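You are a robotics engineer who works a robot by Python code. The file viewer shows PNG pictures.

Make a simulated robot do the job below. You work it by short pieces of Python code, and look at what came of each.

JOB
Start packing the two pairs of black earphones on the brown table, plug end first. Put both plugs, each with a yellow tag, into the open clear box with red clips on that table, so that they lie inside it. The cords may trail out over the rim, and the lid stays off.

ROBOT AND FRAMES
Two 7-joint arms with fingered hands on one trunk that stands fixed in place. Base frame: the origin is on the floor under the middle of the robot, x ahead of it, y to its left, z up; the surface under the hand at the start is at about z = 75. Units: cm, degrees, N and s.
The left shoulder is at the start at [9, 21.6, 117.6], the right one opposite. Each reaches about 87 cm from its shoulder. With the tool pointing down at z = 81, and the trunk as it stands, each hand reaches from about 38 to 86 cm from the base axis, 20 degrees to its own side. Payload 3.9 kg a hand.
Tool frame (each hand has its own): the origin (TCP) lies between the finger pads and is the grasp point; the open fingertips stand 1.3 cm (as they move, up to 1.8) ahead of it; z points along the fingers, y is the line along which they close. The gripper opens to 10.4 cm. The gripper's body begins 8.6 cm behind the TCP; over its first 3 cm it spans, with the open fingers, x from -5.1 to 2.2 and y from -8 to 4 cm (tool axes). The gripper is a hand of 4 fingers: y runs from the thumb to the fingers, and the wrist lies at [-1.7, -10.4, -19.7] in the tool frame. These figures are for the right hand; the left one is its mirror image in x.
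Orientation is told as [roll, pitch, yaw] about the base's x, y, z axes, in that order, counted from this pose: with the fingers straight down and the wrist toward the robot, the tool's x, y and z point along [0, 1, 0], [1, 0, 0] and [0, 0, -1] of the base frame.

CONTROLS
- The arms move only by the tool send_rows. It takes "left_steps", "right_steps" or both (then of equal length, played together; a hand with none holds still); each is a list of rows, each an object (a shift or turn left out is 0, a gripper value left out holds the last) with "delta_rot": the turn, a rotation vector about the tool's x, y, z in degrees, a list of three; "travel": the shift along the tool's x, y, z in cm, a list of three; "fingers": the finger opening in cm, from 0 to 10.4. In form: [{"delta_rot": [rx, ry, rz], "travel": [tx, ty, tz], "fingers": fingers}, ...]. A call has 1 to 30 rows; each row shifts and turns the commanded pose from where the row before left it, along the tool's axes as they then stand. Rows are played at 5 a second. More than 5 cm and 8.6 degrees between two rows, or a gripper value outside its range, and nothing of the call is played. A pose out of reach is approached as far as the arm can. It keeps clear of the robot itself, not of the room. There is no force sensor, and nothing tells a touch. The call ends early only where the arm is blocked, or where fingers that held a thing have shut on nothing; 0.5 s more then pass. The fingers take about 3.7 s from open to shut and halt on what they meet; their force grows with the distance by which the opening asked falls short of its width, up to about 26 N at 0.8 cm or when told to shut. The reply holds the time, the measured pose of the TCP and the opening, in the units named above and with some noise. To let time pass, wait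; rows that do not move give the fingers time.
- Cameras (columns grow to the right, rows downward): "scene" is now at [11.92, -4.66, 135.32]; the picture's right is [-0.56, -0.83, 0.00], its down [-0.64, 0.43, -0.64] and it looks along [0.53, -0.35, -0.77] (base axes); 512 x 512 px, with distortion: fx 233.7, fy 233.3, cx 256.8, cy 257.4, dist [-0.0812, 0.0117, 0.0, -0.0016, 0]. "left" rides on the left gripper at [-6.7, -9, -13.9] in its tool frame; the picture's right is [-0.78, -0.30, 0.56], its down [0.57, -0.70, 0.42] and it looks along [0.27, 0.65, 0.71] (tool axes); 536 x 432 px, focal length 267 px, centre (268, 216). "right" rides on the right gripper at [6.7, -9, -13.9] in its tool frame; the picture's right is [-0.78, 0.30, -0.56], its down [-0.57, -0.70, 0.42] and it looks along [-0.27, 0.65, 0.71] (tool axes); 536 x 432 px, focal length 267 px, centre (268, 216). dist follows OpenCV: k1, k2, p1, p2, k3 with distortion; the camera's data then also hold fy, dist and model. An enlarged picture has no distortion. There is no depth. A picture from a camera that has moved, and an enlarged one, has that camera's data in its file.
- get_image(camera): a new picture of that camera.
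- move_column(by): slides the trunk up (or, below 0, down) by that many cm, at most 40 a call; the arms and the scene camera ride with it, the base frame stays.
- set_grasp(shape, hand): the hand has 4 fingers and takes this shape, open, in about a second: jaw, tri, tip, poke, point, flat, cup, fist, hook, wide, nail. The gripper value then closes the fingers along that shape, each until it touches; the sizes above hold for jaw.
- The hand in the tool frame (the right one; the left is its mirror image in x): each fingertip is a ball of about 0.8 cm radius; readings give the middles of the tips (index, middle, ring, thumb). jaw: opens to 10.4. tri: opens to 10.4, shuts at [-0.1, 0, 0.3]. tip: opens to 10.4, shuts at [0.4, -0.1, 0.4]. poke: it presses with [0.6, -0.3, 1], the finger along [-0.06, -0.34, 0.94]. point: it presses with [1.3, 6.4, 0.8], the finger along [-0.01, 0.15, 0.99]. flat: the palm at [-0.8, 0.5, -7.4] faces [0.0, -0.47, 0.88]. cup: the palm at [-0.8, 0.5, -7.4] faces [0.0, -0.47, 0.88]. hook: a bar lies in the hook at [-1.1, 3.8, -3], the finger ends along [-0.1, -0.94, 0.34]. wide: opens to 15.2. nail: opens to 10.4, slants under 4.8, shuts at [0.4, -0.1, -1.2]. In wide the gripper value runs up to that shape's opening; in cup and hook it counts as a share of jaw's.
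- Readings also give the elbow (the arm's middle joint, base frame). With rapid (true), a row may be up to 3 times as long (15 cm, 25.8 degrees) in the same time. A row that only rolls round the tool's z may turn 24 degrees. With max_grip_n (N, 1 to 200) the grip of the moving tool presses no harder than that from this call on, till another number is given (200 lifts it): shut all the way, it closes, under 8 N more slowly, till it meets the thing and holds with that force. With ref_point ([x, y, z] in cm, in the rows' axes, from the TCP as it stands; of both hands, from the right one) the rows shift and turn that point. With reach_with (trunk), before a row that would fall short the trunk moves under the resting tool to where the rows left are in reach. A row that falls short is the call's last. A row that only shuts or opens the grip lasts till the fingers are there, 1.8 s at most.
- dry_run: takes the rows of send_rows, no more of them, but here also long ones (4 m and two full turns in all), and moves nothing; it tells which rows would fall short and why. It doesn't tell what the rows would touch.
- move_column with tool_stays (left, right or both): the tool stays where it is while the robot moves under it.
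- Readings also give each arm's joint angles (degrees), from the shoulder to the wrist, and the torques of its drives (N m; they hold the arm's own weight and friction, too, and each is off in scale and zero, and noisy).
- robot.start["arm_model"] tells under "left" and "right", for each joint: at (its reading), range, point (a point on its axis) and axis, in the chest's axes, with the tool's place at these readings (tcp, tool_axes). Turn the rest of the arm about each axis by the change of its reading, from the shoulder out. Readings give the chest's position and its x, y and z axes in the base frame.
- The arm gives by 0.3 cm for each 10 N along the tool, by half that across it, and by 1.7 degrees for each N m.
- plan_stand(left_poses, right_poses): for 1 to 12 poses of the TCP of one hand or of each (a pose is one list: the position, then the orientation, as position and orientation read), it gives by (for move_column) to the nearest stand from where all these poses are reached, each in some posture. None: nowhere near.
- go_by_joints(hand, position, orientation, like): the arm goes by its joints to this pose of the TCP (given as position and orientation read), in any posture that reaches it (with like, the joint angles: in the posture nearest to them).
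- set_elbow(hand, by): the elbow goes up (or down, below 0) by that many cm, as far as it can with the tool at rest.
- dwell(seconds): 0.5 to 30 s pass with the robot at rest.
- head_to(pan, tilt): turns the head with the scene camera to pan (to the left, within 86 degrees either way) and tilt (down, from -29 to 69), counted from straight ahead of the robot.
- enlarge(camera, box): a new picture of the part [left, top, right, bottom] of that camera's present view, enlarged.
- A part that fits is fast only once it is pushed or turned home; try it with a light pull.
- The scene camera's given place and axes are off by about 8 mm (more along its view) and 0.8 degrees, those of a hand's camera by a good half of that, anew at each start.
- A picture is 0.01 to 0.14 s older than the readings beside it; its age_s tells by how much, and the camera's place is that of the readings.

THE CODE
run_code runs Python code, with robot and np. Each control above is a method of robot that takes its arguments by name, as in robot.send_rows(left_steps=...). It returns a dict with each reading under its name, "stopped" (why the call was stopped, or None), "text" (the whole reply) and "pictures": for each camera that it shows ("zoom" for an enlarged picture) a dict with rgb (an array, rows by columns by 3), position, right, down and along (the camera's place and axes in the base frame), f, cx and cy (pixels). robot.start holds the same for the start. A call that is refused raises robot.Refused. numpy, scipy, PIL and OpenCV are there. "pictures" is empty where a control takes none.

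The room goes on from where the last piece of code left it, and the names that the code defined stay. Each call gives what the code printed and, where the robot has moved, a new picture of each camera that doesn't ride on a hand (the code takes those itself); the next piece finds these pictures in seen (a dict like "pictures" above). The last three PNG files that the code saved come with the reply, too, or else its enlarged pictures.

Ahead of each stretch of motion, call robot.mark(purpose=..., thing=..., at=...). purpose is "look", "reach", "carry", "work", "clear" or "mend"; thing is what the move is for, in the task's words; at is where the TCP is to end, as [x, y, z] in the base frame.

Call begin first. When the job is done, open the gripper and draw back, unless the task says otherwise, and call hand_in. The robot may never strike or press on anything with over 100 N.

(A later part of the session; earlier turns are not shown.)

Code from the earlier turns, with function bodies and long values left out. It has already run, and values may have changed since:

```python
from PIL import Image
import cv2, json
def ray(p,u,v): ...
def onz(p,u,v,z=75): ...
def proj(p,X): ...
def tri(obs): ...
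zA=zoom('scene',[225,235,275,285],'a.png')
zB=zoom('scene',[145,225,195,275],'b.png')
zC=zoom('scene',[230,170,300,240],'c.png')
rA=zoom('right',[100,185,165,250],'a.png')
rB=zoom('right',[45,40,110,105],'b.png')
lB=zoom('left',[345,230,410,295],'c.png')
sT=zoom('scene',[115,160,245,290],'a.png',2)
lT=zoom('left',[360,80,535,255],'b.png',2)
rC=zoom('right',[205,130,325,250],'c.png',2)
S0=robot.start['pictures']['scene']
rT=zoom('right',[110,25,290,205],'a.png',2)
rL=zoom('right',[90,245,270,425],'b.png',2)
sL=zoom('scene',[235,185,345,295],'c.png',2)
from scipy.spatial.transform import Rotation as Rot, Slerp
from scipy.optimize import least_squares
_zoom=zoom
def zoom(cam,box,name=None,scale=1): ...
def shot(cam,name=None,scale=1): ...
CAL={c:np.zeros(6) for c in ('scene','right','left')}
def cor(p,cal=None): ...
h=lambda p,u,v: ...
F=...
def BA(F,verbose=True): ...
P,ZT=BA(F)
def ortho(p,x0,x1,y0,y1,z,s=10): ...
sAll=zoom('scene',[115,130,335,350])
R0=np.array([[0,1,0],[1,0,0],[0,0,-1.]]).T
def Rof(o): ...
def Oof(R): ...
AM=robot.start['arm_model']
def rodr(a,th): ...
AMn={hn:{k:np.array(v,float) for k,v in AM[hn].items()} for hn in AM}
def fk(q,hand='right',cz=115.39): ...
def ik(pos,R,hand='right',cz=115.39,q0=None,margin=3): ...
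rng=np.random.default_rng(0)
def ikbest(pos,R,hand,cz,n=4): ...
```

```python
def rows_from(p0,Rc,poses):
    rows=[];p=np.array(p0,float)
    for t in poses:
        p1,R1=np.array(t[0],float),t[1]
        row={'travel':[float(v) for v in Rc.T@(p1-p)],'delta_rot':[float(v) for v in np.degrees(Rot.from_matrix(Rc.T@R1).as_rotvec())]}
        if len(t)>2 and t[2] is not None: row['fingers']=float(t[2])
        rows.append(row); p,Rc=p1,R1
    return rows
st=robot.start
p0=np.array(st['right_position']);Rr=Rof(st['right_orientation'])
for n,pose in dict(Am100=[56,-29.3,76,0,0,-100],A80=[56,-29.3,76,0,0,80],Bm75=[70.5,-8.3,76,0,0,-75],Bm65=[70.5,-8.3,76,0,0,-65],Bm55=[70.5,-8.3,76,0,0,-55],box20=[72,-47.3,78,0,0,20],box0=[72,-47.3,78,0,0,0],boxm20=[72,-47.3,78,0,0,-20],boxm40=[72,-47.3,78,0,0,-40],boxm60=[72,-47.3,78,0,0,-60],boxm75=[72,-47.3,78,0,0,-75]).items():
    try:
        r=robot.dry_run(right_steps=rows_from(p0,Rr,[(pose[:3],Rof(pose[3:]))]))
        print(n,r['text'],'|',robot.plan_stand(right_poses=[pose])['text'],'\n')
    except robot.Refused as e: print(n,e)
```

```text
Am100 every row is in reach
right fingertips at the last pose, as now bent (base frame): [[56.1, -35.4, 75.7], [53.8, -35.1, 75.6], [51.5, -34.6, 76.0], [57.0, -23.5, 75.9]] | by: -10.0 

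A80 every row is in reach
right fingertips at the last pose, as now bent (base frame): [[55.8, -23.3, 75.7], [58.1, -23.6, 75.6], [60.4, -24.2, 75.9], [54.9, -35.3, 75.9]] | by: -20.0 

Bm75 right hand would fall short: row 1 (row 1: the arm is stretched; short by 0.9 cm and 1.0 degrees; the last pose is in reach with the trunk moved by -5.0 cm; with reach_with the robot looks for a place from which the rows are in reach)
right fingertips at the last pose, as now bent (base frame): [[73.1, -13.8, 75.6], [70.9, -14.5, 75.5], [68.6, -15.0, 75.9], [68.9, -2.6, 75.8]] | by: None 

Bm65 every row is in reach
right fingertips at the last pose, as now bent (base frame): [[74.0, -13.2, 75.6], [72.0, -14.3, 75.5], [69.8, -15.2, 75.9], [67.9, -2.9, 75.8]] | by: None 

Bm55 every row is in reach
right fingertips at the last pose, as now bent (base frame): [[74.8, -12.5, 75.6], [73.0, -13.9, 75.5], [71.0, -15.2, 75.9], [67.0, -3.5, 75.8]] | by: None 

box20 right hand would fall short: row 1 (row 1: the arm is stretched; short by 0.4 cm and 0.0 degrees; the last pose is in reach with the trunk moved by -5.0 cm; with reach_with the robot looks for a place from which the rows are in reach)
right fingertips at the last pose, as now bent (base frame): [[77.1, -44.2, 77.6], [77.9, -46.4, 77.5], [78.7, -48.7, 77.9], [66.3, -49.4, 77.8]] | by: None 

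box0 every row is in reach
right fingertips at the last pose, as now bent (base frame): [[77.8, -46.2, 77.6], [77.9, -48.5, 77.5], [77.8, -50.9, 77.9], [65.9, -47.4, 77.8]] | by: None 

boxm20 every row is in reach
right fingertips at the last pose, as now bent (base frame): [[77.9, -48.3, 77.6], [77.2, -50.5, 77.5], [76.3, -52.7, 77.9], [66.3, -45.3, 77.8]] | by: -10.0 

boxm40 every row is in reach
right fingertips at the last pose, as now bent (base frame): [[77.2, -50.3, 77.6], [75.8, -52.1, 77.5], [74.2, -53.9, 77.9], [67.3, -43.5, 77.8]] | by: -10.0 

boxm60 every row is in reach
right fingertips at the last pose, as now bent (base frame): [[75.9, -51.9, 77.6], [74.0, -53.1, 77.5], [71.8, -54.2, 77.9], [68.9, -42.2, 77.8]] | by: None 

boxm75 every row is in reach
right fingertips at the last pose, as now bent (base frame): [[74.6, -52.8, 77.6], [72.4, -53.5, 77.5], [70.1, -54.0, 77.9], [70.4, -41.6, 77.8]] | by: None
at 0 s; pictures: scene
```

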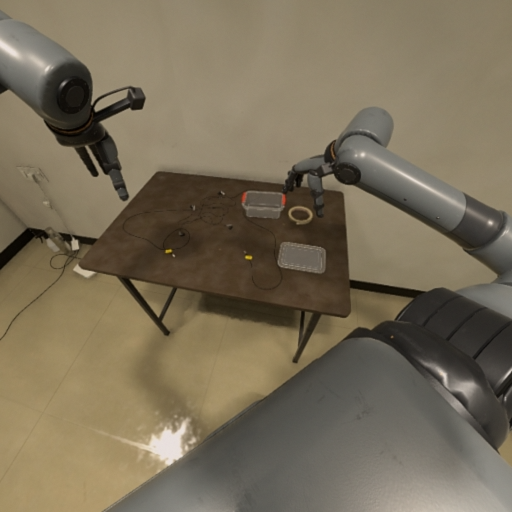

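```python
robot.mark(purpose='reach',thing='the nearer plug with a yellow tag',at=[56.0,-29.2,75.5])
r=robot.move_column(by=-10); print(r['text'])
r=robot.set_grasp(shape='nail',hand='right'); print(r['text'])
ST=r
def zoomat(cam,X,half,name=None,scale=1):
    p=shot(cam); u,v=proj(cor(p),X); H,W=p['rgb'].shape[:2]
    u=np.clip(u,half,W-half); v=np.clip(v,half,H-half)
    return zoom(cam,[round(u-half),round(v-half),round(u+half),round(v+half)],name,scale)
r1=shot('right','a.png')
rA1=zoomat('right',P['Acol'],40,'b.png')
lA1=zoomat('left',P['Bcol'],40,'c.png')
```

```text
time: 1.9
left_position: [60.35, -3.54, 100.89]
left_orientation: [0.0, 0.0, 0.0]
left_opening: 10.36
left_shape: jaw
left_fingertips: [[-1.17, 5.89, 0.32], [1.14, 6.11, 0.28], [3.5, 6.01, -0.05], [0.03, -5.92, 0.13]]
left_joint angles: [98.2, 41.3, -65.9, 80.1, -109.7, 84.6, -120.6]
left_joint torques: [16.61, 4.71, 8.39, -2.56, -0.07, -0.38, -0.01]
left_elbow: [35.94, 29.14, 115.43]
right_position: [45.05, -40.58, 90.08]
right_orientation: [0.0, -0.2, 0.1]
right_opening: 10.36
right_shape: jaw
right_fingertips: [[1.21, 5.97, 0.27], [-1.12, 5.95, 0.42], [-3.52, 6.01, -0.06], [0.02, -6.04, 0.15]]
right_joint angles: [-27.2, 74.1, 33.9, 135.0, 68.3, -71.4, 29.6]
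right_joint torques: [6.9, 7.57, 9.72, 0.99, -1.18, 0.67, 0.11]
right_elbow: [1.45, -50.53, 99.51]
trunk travel left (down, up): [-50.7, 43.3]
chest position: [-0.04, 0.07, 105.43]
chest axes: [[1.0, 0.0, 0.0002], [0.0, 1.0, 0.0], [-0.0002, 0.0, 1.0]]
head pan, tilt: [-34.0, 50.6]
time: 2.8
left_position: [60.49, -3.47, 101.01]
left_orientation: [0.0, 0.0, 0.0]
left_opening: 10.36
left_shape: jaw
left_fingertips: [[-1.17, 5.89, 0.32], [1.14, 6.11, 0.28], [3.5, 6.01, -0.05], [0.03, -5.92, 0.13]]
left_joint angles: [98.2, 41.3, -66.0, 80.2, -109.8, 84.6, -120.6]
left_joint torques: [16.98, 4.35, 8.78, -2.7, -0.02, -0.32, -0.07]
left_elbow: [35.94, 29.14, 115.43]
right_position: [44.96, -40.58, 89.7]
right_orientation: [0.0, -0.1, 0.1]
right_opening: 9.83
right_shape: nail
right_fingertips: [[1.27, 5.79, 0.3], [-1.14, -0.3, -4.14], [-2.98, -0.72, -5.06], [0.02, -6.04, 0.15]]
right_joint angles: [-27.2, 74.1, 33.9, 135.0, 68.3, -71.4, 29.6]
right_joint torques: [7.18, 7.47, 9.84, 1.01, -1.05, 0.58, 0.05]
right_elbow: [1.45, -50.53, 99.51]
trunk travel left (down, up): [-50.7, 43.3]
chest position: [-0.01, 0.06, 105.43]
chest axes: [[1.0, 0.0, -0.0001], [0.0, 1.0, 0.0001], [0.0001, -0.0001, 1.0]]
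head pan, tilt: [-34.0, 50.6]
at 3 s; pictures: scene, a.png, b.png, c.png
```

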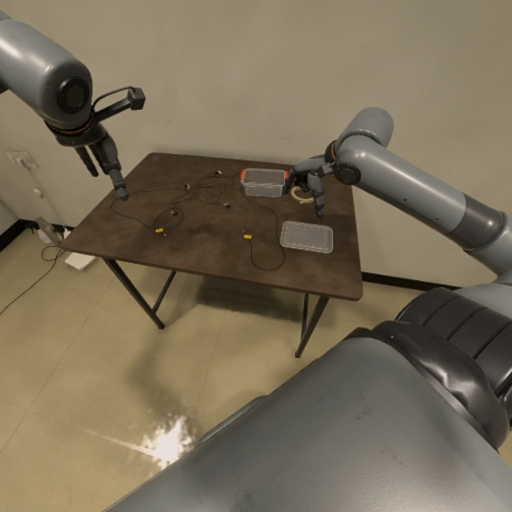

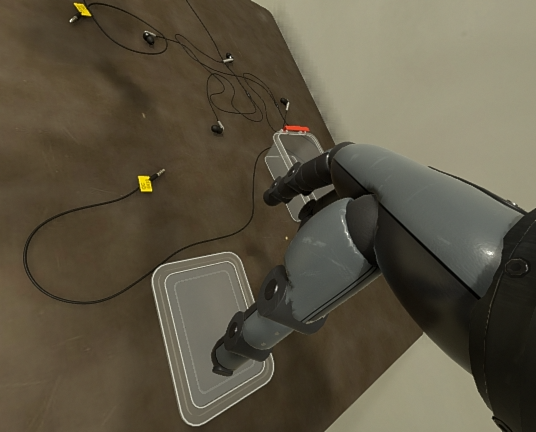

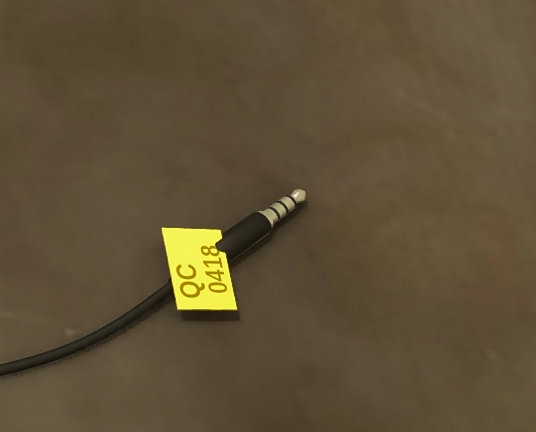

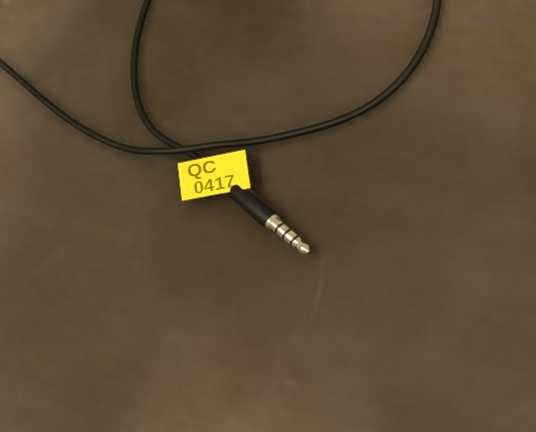

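```python
pp=np.array([shot('right')['position'] for i in range(6)]); print(pp)
F['Atip'][1].append((rA1,301,195)); F['Acol'][1].append((rA1,266,219))
F['At1'][1].append((rA1,162,228)); F['At2'][1].append((rA1,178,309)); F['At3'][1].append((rA1,237,309))
F['Btip'][1].append((lA1,306,250)); F['Bcol'][1].append((lA1,270,220))
for n,uv in zip(['Bt1','Bt2','Bt3','Bt4'],[(178,162),(246,150),(251,188),(182,200)]): F[n][1].append((lA1,*uv))
CMD={'right':[np.array([45.0,-40.55,89.93]),Rof([0,0,0])],'left':[np.array([60.5,-3.5,100.9]),Rof([0,0,0])]}
def path(p0,Rc,wps,step=3.0,astep=7.5,ease=True,n=None):
    # wps: list of (pos,R); smooth resampling through the waypoints
    Ps=[np.array(p0,float)]+[np.array(w[0],float) for w in wps]; Rs=[Rc]+[w[1] for w in wps]
    d=[max(np.linalg.norm(Ps[i+1]-Ps[i])/step,np.degrees(Rot.from_matrix(Rs[i].T@Rs[i+1]).magnitude())/astep,1e-3) for i in range(len(wps))]
    T=np.r_[0,np.cumsum(d)]
    from scipy.interpolate import PchipInterpolator
    f=PchipInterpolator(T,np.array(Ps)); sl=Slerp(T,Rot.from_matrix(np.array(Rs)))
    if n is None: n=int(np.ceil(T[-1]))+(1 if ease and T[-1]>2 else 0)
    w=np.ones(n)
    if ease and n>3: w[0]=.5;w[-1]=.5
    ts=np.clip(np.cumsum(w)/w.sum()*T[-1],0,T[-1])
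    return [[f(t),sl(t).as_matrix(),None] for t in ts]
def show(r,hand='right'):
    print('t',r['time'],'stopped',r['stopped'])
    for k in ('position','orientation','opening','fingertips','joint angles','joint torques','elbow'): print(' ',k,r[hand+'_'+k])
    print('  cmd',CMD[hand][0],Oof(CMD[hand][1]),'chest',r['chest position'])
def play(right=None,left=None,dry=False,**kw):
    global ST
    a={}
    if right: a['right_steps']=rows_from(*CMD['right'],right)
    if left: a['left_steps']=rows_from(*CMD['left'],left)
    if dry:
        r=robot.dry_run(**a); print(r['text']); return r
    r=robot.send_rows(**a,**kw); ST=r
    if right: CMD['right']=[np.array(right[-1][0],float),right[-1][1]]
    if left: CMD['left']=[np.array(left[-1][0],float),left[-1][1]]
    if r['stopped']: print(r['text'])
    show(r); return r
RA=Rof([0,0,80])
pt=path(*CMD['right'],[([56.4,-29.35,80.0],RA)])
pt[0][2]=1.7
print(len(pt))
d=play(pt,dry=True)
if 'every row is in reach' in d['text']:
    play(pt)
    r2=shot('right','a.png')
    rA2=zoomat('right',P['Acol']+[0,0,2],60,'b.png',2)
    sA2=zoomat('scene',P['Acol']+[0,0,7],45,'c.png',2)
```

```text
[[ 35.95 -33.88 104.08]
 [ 35.95 -33.88 104.08]
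 [ 35.95 -33.88 104.08]
 [ 35.95 -33.88 104.08]
 [ 35.95 -33.88 104.08]
 [ 35.95 -33.88 104.08]]
12
every row is in reach
right fingertips at the last pose, as now bent (base frame): [[56.2, -23.4, 79.7], [57.4, -29.9, 84.1], [59.2, -30.6, 85.1], [55.3, -35.3, 79.9]]
t 5.7 stopped None
  position [56.39, -29.34, 80.16]
  orientation [0.1, -0.1, 80.1]
  opening 1.53
  fingertips [[0.88, 1.5, -1.23], [-1.1, -0.34, -4.52], [-3.0, -0.69, -5.35], [0.03, -1.76, -1.34]]
  joint angles [32.5, 62.8, -20.9, 94.2, 100.5, -81.9, -55.4]
  joint torques [20.72, 8.19, 10.11, 3.06, -0.1, 0.19, 0.03]
  elbow [21.57, -46.1, 95.8]
  cmd [ 56.4  -29.35  80.  ] [ 0.  0. 80.] chest [0.04, -0.02, 105.36]
at 6 s; pictures: scene, a.png, b.png, c.png
```

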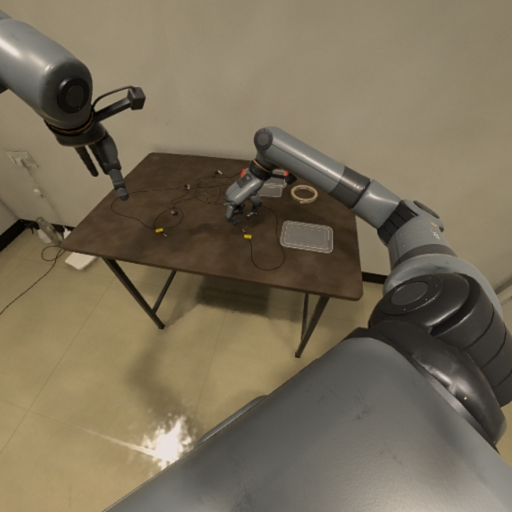

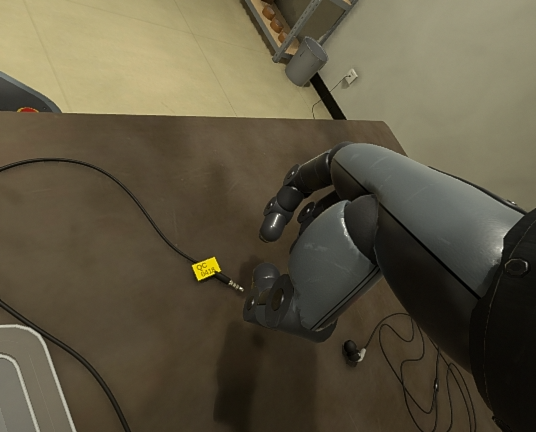

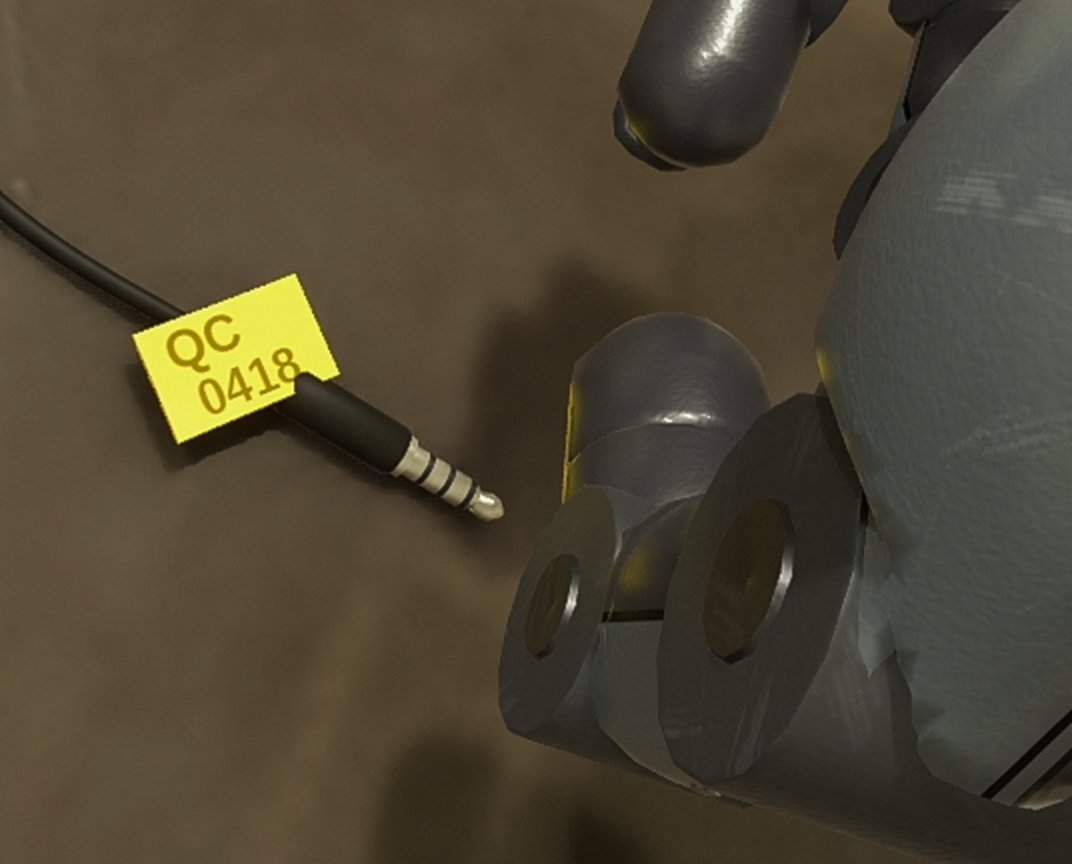

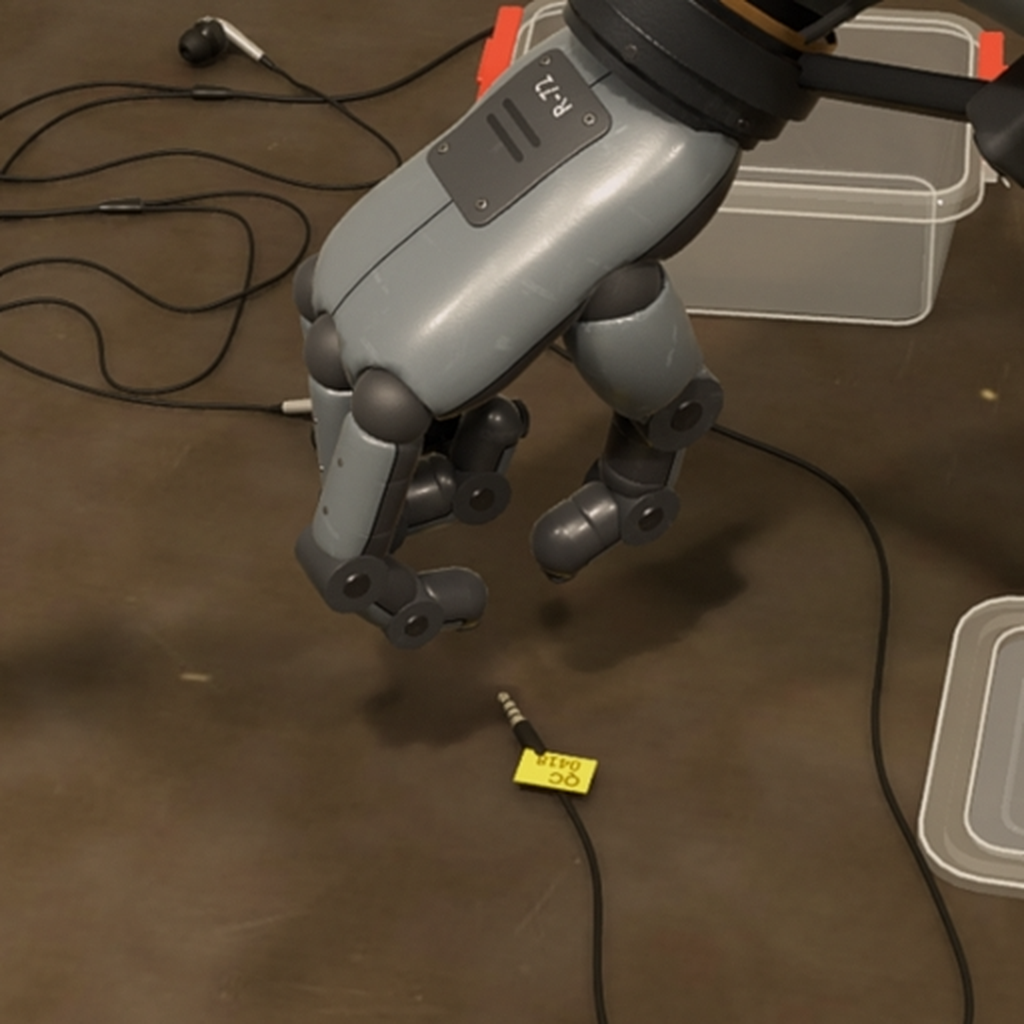

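```python
for n,uv in dict(Atip=(492,509),Acol=(405,455),At1=(296,274),At2=(133,336),At3=(178,443)).items(): F[n][1].append(h(rA2,*uv))
for n,uv in dict(Atip=(504,696),Acol=(520,724),At1=(514,782),At2=(587,794),At3=(597,759),spot=(988,394),scr=(195,677),spl1=(122,207),spl2=(208,94),stemR=(283,407)).items(): F[n][1].append(h(sA2,*uv))
print({k:v for k,v in r2.items() if k!='rgb'}); print(sA2['position'],sA2['along'])
print(CMD['right'][0]+CMD['right'][1]@[6.7,-9,-13.9])
rT2=zoom('right',[330,290,490,430],'a.png',2)
l2=shot('left','b.png',2)
sH=zoomat('scene',[56,-29.3,80],22,'c.png',2)
P,ZT=BA(F)
```

```text
{'position': array([ 48.22, -37.01,  94.17]), 'right': array([0.81, 0.16, 0.56]), 'down': array([ 0.44, -0.79, -0.43]), 'along': array([ 0.37,  0.59, -0.71]), 'f': 267.0, 'cx': 268.0, 'cy': 216.0, 'age_s': 0.028, 'cam': 'right'}
[ 11.9   -4.66 125.31] [ 0.53 -0.35 -0.77]
[ 48.24 -37.05  93.9 ]
cost 22.425417176882117 116 {'scene': array([-0.53, -0.11, -0.59, -0.46,  0.04, -0.04]), 'right': array([ 0.06,  0.58, -0.11,  0.06,  0.16, -0.26]), 'left': array([-0.22, -0.04,  0.02, -0.16,  0.44, -0.1 ])} table 74.79405576940334 0.24735889604337577
Atip [ 57.5  -29.71  75.06] [0.07 0.06 0.25]
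Acol [ 56.33 -29.51  75.06] [0.07 0.06 0.25]
At1 [ 54.45 -28.14  75.22] [0.06 0.05 0.25]
At2 [ 52.99 -29.52  75.22] [0.05 0.05 0.25]
At3 [ 53.81 -30.39  75.24] [0.06 0.05 0.25]
Btip [68.53 -8.79 75.07] [0.13 0.11 0.25]
Bcol [69.86 -8.44 75.09] [0.14 0.11 0.25]
Bt1 [72.81 -7.16 75.29] [0.15 0.12 0.25]
Bt2 [71.98 -9.   75.28] [0.15 0.12 0.25]
Bt3 [70.93 -8.51 75.23] [0.14 0.12 0.25]
Bt4 [71.74 -6.67 75.24] [0.15 0.12 0.25]
spot [ 60.68 -49.32  74.8 ] [0.13 0.13 0.26]
scr [ 63.23 -23.1   74.77] [0.12 0.09 0.26]
spl1 [ 84.35 -31.45  74.98] [0.22 0.15 0.26]
spl2 [ 88.67 -37.07  75.  ] [0.24 0.17 0.26]
x1 [ 86.39 -27.37  74.98] [0.23 0.15 0.26]
x2 [ 86.09 -40.32  74.96] [0.23 0.17 0.26]
x3 [ 80.25 -15.68  74.97] [0.19 0.14 0.26]
stemR [ 71.9  -30.72  75.15] [0.17 0.12 0.27]
clipLn [ 73.68 -39.91  81.15] [0.28 0.15 0.33]
clipLf [ 78.54 -43.75  80.83] [0.35 0.19 0.35]
clipRn [ 64.52 -51.18  81.12] [0.36 0.28 0.45]
at 6 s; pictures: a.png, b.png, c.png
```

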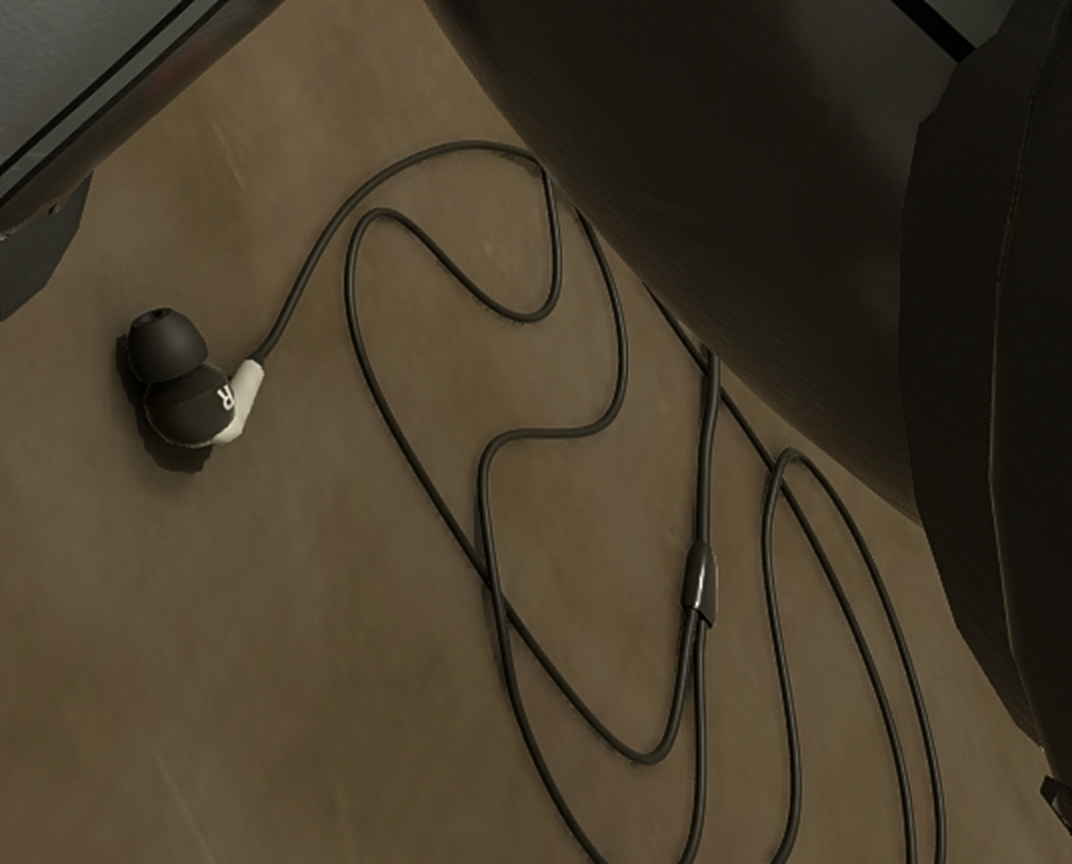

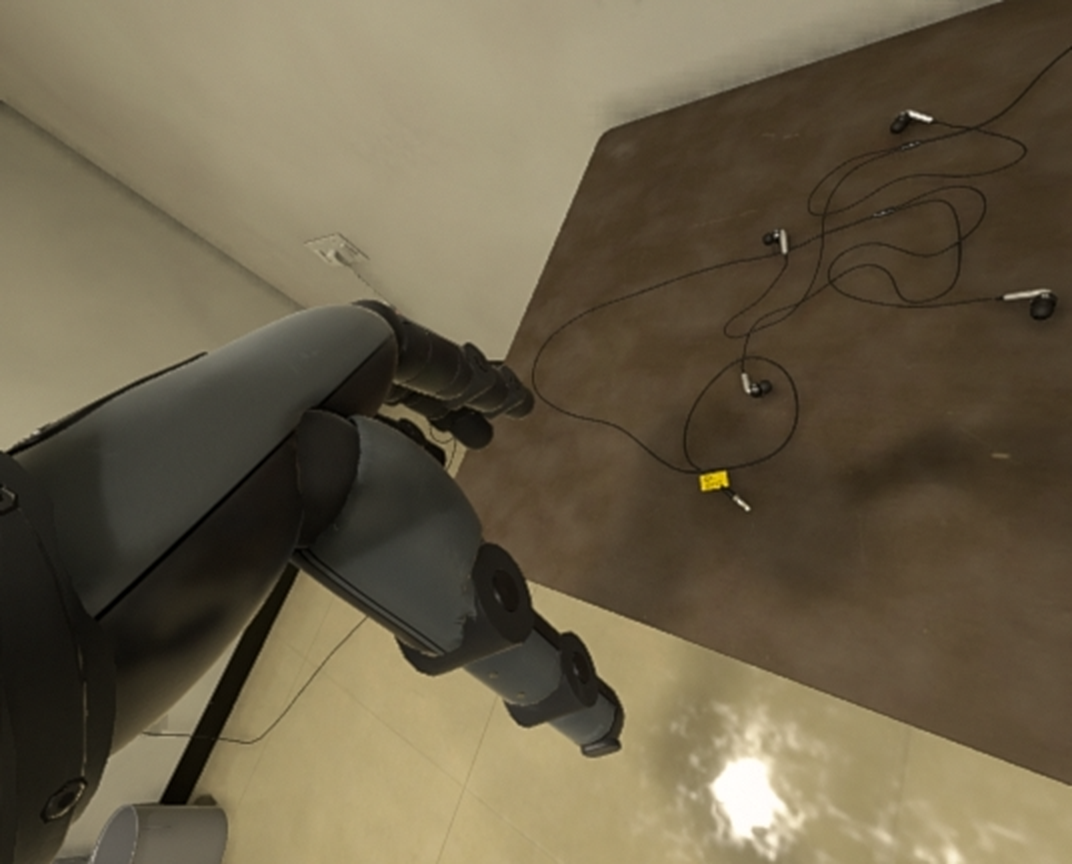

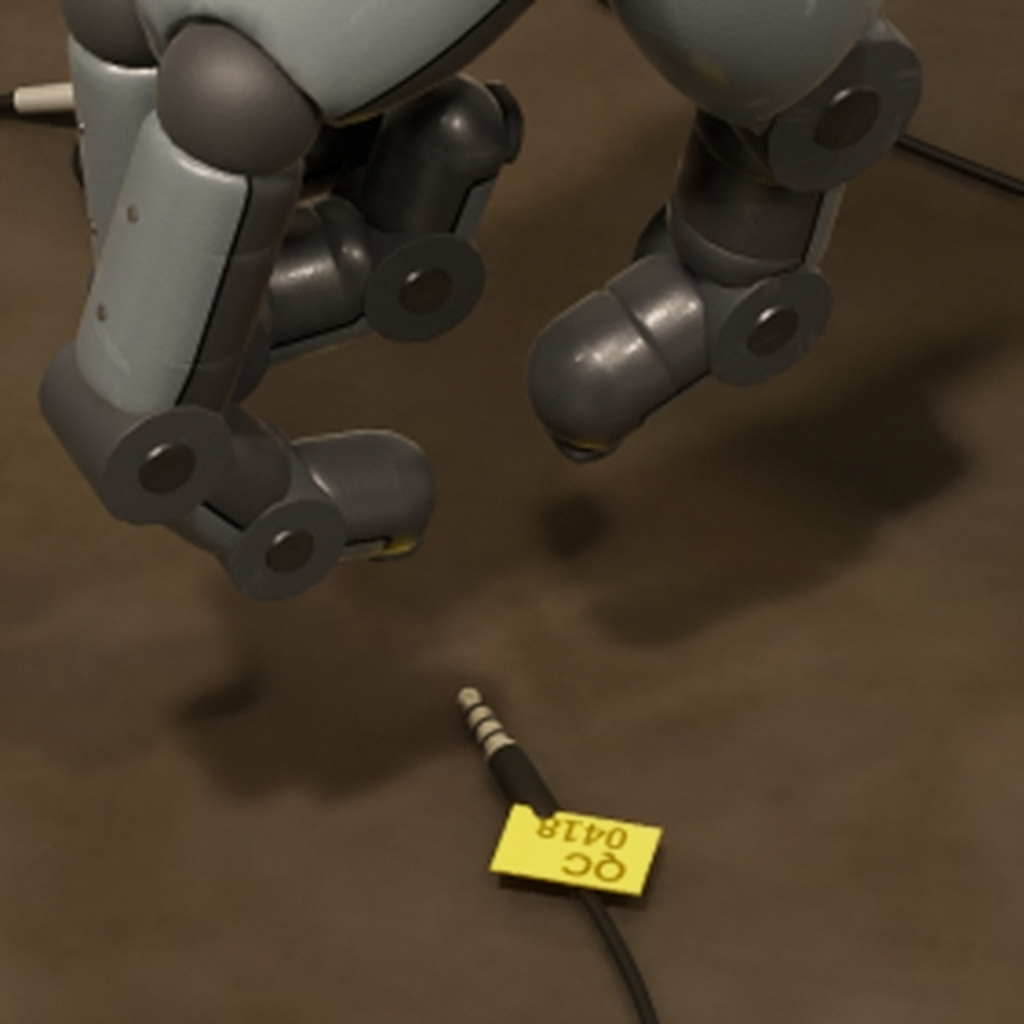

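```python
for n,uv in dict(stemR=(254,364),spl1=(701,580),x1=(713,384)).items(): F[n][1].append(h(rT2,*uv))
for n,uv in dict(Atip=(470,697),Acol=(500,747),At1=(490,870),At2=(641,895),At3=(662,828)).items(): F[n][1].append(h(sH,*uv))
CT=np.array([6.7,-9,-13.9])
Rc0=np.array([rA['right'],rA['down'],rA['along']]).T
RCT=Rof(robot.start['right_orientation']).T@Rc0
def toolpose(p):
    Rc=np.array([p['right'],p['down'],p['along']]).T; Rt=Rc@RCT.T
    return np.array(p['position'])-Rt@CT,Rt
key=lambda p:(p['cam'],)+tuple(np.round(p['position'],2))
OFF={}
def cor(p,cal=None,off=None):
    c=(cal or CAL)[p['cam']]; o=(OFF if off is None else off).get(key(p),np.zeros(6))
    R=Rot.from_rotvec(np.radians(o[3:])).as_matrix()@np.array([p['right'],p['down'],p['along']]).T
    q=dict(p); q['position']=np.array(p['position'])+o[:3]+R@c[:3]
    q['right'],q['down'],q['along']=(R@Rot.from_rotvec(np.radians(c[3:])).as_matrix()).T
    return q
# tool points: (right-cam picture that fixes the pose, point in tool, obs)
TP=[(rA2,[0.88,1.5,-1.23],[h(rA2,700,88),h(sH,378,488)]),(rA2,[0.03,-1.76,-1.34],[h(rA2,671,408),h(sH,590,378)])]
CP=[(rA2,CMD['right'][0].copy()),(rA1,np.array([45,-40.55,89.93])),(rA,np.array([45,-40.55,99.93]))]
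def BA(F,verbose=()):
    names=list(F); cams=['scene','right','left']
    keys=sorted({key(p) for n in names for p,_,_ in F[n][1]}|{key(t[0]) for t in TP})
    X0=np.array([tri([(cor(p),u,v) for p,u,v in F[n][1]])[0] for n in names])
    nk=len(keys)
    x0=np.r_[np.concatenate([CAL[c] for c in cams]),75,np.zeros(6*nk),X0.ravel()]
    sig={'scene':np.array([.5,.5,.9,.5,.5,.5]),'right':np.array([.3,.3,.45,.3,.3,.3]),'left':np.array([.3,.3,.45,.3,.3,.3])}
    def res(x):
        cal={c:x[6*i:6*i+6] for i,c in enumerate(cams)}; zt=x[18]
        off=dict(zip(keys,x[19:19+6*nk].reshape(-1,6))); X=x[19+6*nk:].reshape(-1,3)
        r=[cal[c]/sig[c] for c in cams]+[[(zt-75)/0.6]]+[off[k]/(np.array([.1,.1,.1,.07,.07,.07])*(0.4 if k[0]=='scene' else 1)) for k in keys]
        cache={}
        def e(P_,p,u,v,s):
            if id(p) not in cache: cache[id(p)]=cor(p,cal,off)
            q=cache[id(p)]; d=np.linalg.norm(P_-q['position'])
            return (proj(q,P_)-[u,v])/np.hypot(1.0,p['f']*s/d)
        for n,P_ in zip(names,X):
            hh,obs=F[n]
            if hh is not None: r.append([(P_[2]-zt-hh)/0.08])
            for p,u,v in obs: r.append(e(P_,p,u,v,0.03))
        for pr,pt_,obs in TP:
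            t,Rt=toolpose(pr); P_=t+off[key(pr)][:3]+Rt@pt_
            for p,u,v in obs: r.append(e(P_,p,u,v,0.08))
        for pr,c in CP:
            r.append((toolpose(pr)[0]+off[key(pr)][:3]-c)/0.12)
        return np.concatenate(r)
    s=least_squares(res,x0,max_nfev=12); x=s.x
    sd=np.sqrt(np.diag(np.linalg.inv(s.jac.T@s.jac)))
    for i,c in enumerate(cams): CAL[c]=x[6*i:6*i+6]
    OFF.update(dict(zip(keys,x[19:19+6*nk].reshape(-1,6))))
    Pn=dict(zip(names,x[19+6*nk:].reshape(-1,3)))
    print('cost',round(s.cost,1),len(s.fun)-len(x),CAL,'table',x[18].round(2),sd[18].round(2))
    for n in verbose: print(n,Pn[n])
    return Pn,x[18]
P,ZT=BA(F,['Atip','Acol','At1','At2','At3','Btip','Bcol','clipLn','clipLf','clipRn'])
tt,Rt=toolpose(rA2); tt=tt+OFF[key(rA2)][:3]; print('tcp',tt)
rH=zoom('right',[230,130,400,350],'a.png',2)
print('thumb IP',Rt.T@(tri([(cor(rA2),551/2,605/2),(cor(sH),772/2,330/2)])[0]-tt))
print('thumb MP',Rt.T@(tri([(cor(rA2),748/2,580/2),(cor(sH),846/2,118/2)])[0]-tt))
```

```text
cost 31.2 149 {'scene': array([-0.52, -0.14, -0.76, -0.25,  0.11, -0.04]), 'right': array([ 0.24,  0.4 , -0.47,  0.01,  0.41, -0.31]), 'left': array([ 0.  , -0.09, -0.46,  0.07,  0.  , -0.13])} table 75.17 0.12
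Atip [ 57.51 -29.82  75.42]
Acol [ 56.35 -29.62  75.45]
At1 [ 54.46 -28.25  75.59]
At2 [ 53.   -29.62  75.59]
At3 [ 53.81 -30.49  75.62]
Btip [68.53 -8.93 75.44]
Bcol [69.86 -8.57 75.46]
clipLn [ 73.7  -40.02  81.57]
clipLf [ 78.58 -43.89  81.25]
clipRn [ 64.62 -51.37  81.45]
tcp [ 56.38 -29.3   80.17]
thumb IP [ 0.72 -3.9  -1.83]
thumb MP [ 1.14 -4.66 -5.16]
at 6 s; pictures: a.png
```

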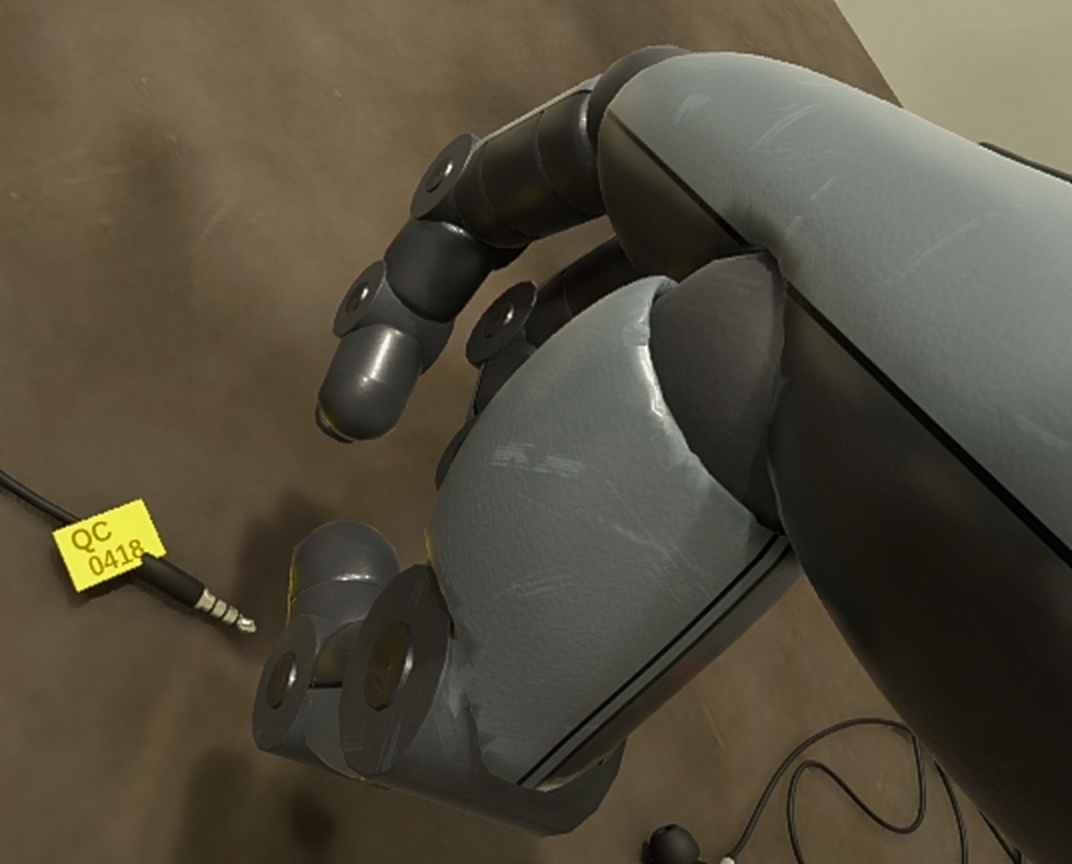

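```python
print('index DIP',Rt.T@(tri([(cor(rH),358/2,299/2),(cor(sH),289/2,550/2)])[0]-tt))
print('index PIP',Rt.T@(tri([(cor(rH),439/2,175/2),(cor(sH),167/2,467/2)])[0]-tt))
ax=P['Atip']-P['Acol']; ax[2]=0; ax/=np.linalg.norm(ax)
gA=P['Acol']-0.6*ax
RA=Rof([0,0,71])
tA=gA-RA@[0.42,-0.12,0]; tA[2]=75.35; tA[1]-=0.03
print(gA,tA)
pt=path(*CMD['right'],[(tA+[0,0,1.2],RA),(tA,RA)],step=1.3,astep=4)
play(pt)
rA3=zoomat('right',gA,45,'a.png',2)
sA3=zoomat('scene',gA+[0,0,1],20,'b.png',2)
```

```text
index DIP [ 1.73  2.92 -1.53]
index PIP [ 2.03  4.39 -3.61]
[ 55.76 -29.51  75.45] [ 56.19 -29.57  75.35]
t 6.9 stopped None
  position [56.31, -29.72, 75.47]
  orientation [0.0, 0.1, 71.0]
  opening 1.53
  fingertips [[0.88, 1.5, -1.23], [-1.1, -0.34, -4.52], [-3.0, -0.69, -5.35], [0.03, -1.76, -1.34]]
  joint angles [26.1, 62.4, -21.7, 96.9, 94.7, -72.6, -49.5]
  joint torques [18.85, 8.23, 10.21, 3.62, -0.32, 0.39, 0.01]
  elbow [19.58, -46.54, 94.4]
  cmd [ 56.19 -29.57  75.35] [ 0.  0. 71.] chest [0.06, -0.02, 105.36]
at 7 s; pictures: scene, a.png, b.png
```

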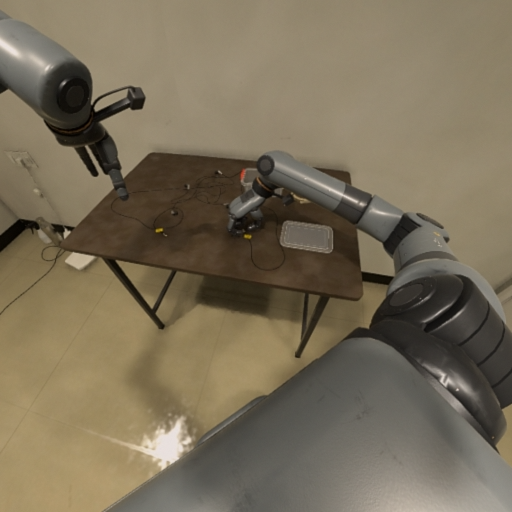

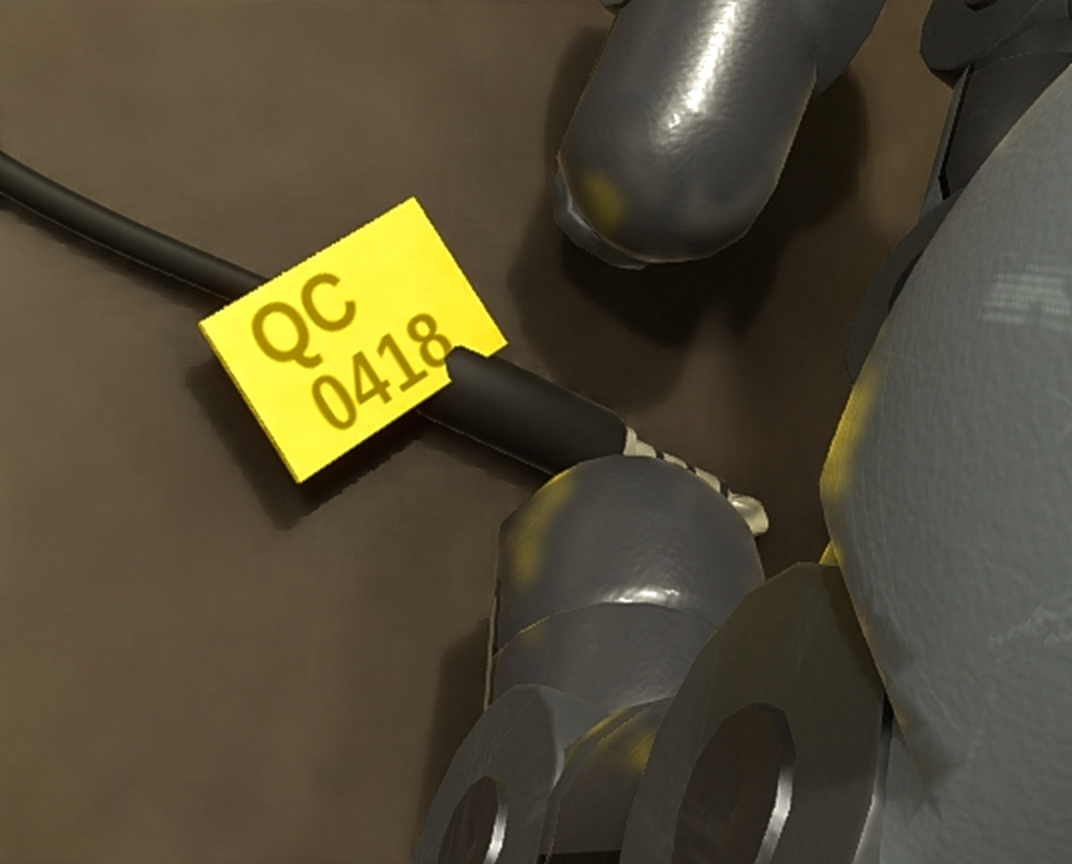

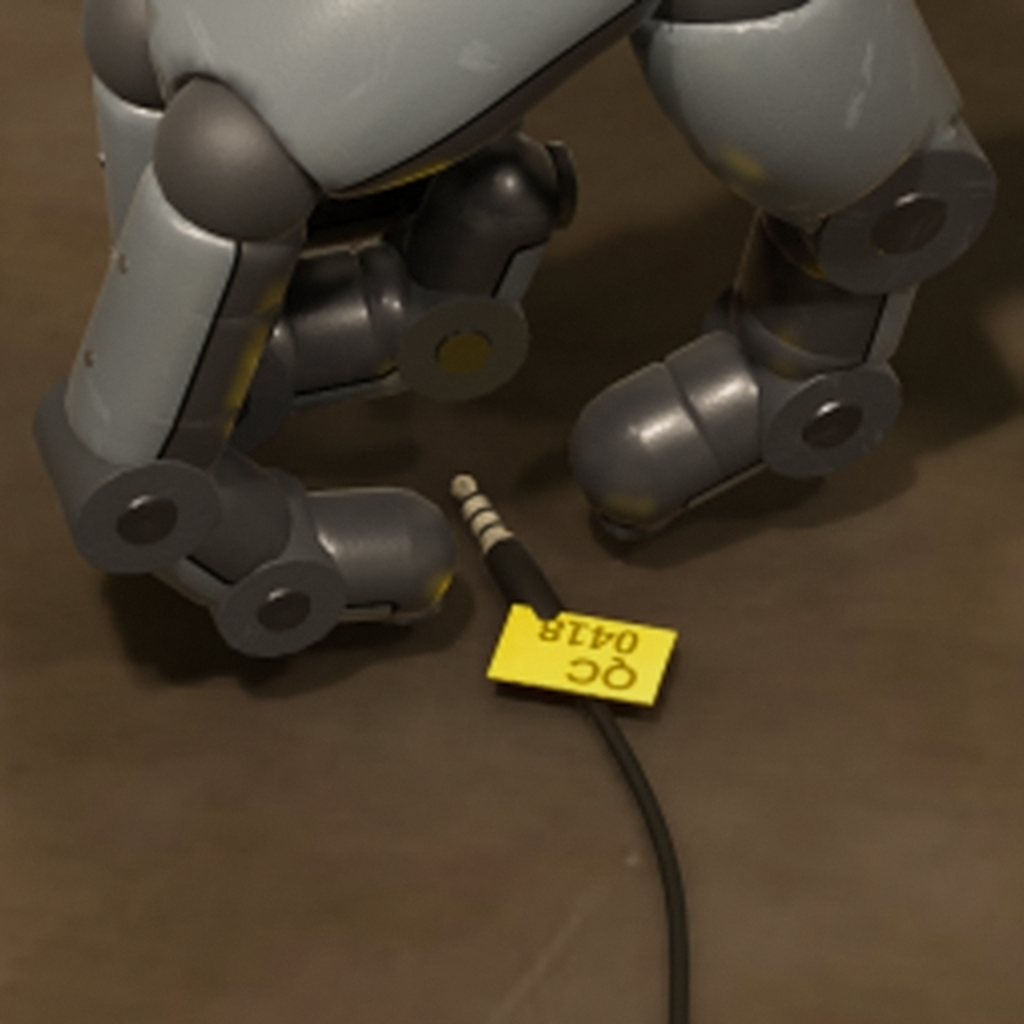

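```python
for n,uv in dict(Atip=(751,514),At1=(413,198),At2=(199,323),At3=(299,483)).items(): F[n][1].append(h(rA3,*uv))
for n,uv in dict(Atip=(463,485),Acol=(497,542),At1=(487,678),At2=(654,705),At3=(677,630)).items(): F[n][1].append(h(sA3,*uv))
TP+= [(rA3,[0.88,1.5,-1.23],[h(rA3,671,152),h(sA3,391,552)]),(rA3,[0.03,-1.76,-1.34],[h(rA3,631,584),h(sA3,638,460)])]
CP.append((rA3,CMD['right'][0].copy()))
P,ZT=BA(F,['Atip','Acol','Btip','Bcol'])
def intool(pr,X):
    t,Rt=toolpose(pr); t=t+OFF.get(key(pr),np.zeros(6))[:3]; return Rt.T@(np.array(X)-t)
print('tcp',toolpose(rA3)[0]+OFF[key(rA3)][:3])
for n in ('Atip','Acol','At1','At2','At3'): print(n,intool(rA3,P[n]))
print('grasp',intool(rA3,P['Acol']-0.6*ax))
print('index',intool(rA3,tri([(cor(rA3),671/2,152/2),(cor(sA3),391/2,552/2)])[0]))
print('thumb',intool(rA3,tri([(cor(rA3),631/2,584/2),(cor(sA3),638/2,460/2)])[0]))
```

```text
cost 36.5 178 {'scene': array([-0.51, -0.13, -0.87, -0.24,  0.09, -0.03]), 'right': array([ 0.24,  0.41, -0.52,  0.05,  0.42, -0.3 ]), 'left': array([-0.05, -0.1 , -0.5 ,  0.08, -0.02, -0.14])} table 75.18 0.09
Atip [ 57.52 -29.8   75.44]
Acol [ 56.37 -29.6   75.46]
Btip [68.57 -8.88 75.45]
Bcol [69.9  -8.53 75.47]
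tcp [ 56.23 -29.5   75.42]
Atip [-1.31  0.14 -0.02]
Acol [-0.16 -0.05 -0.04]
At1 [ 2.07  0.63 -0.18]
At2 [ 3.02 -1.15 -0.19]
At3 [ 1.96 -1.71 -0.21]
grasp [ 0.43 -0.14 -0.04]
index [ 0.83  1.44 -1.24]
thumb [ 0.1  -1.7  -1.32]
at 7 s; pictures: none, as the robot has not moved
```

```python
t1=tA.copy(); t1[2]=74.95; t2=tA.copy(); t2[2]=74.70
play([[t1,RA,None],[t2,RA,None],[t2,RA,0.0]],max_grip_n=5)
rA4=zoomat('right',gA,45,'a.png',2)
sA4=zoomat('scene',gA+[0,0,1],20,'b.png',2)
```

```text
t 9.1 stopped None
  position [56.18, -29.53, 74.57]
  orientation [0.0, 0.1, 71.0]
  opening 0.09
  fingertips [[0.76, 0.67, -1.27], [-1.11, -0.31, -5.04], [-3.06, -0.66, -5.97], [0.14, -1.1, -1.37]]
  joint angles [25.7, 62.0, -22.1, 96.6, 94.3, -72.1, -49.9]
  joint torques [19.07, 7.86, 10.52, 3.38, -0.31, 0.36, 0.11]
  elbow [19.45, -46.56, 94.35]
  cmd [ 56.19 -29.57  74.7 ] [ 0.  0. 71.] chest [0.06, -0.02, 105.36]
at 9 s; pictures: scene, a.png, b.png
```

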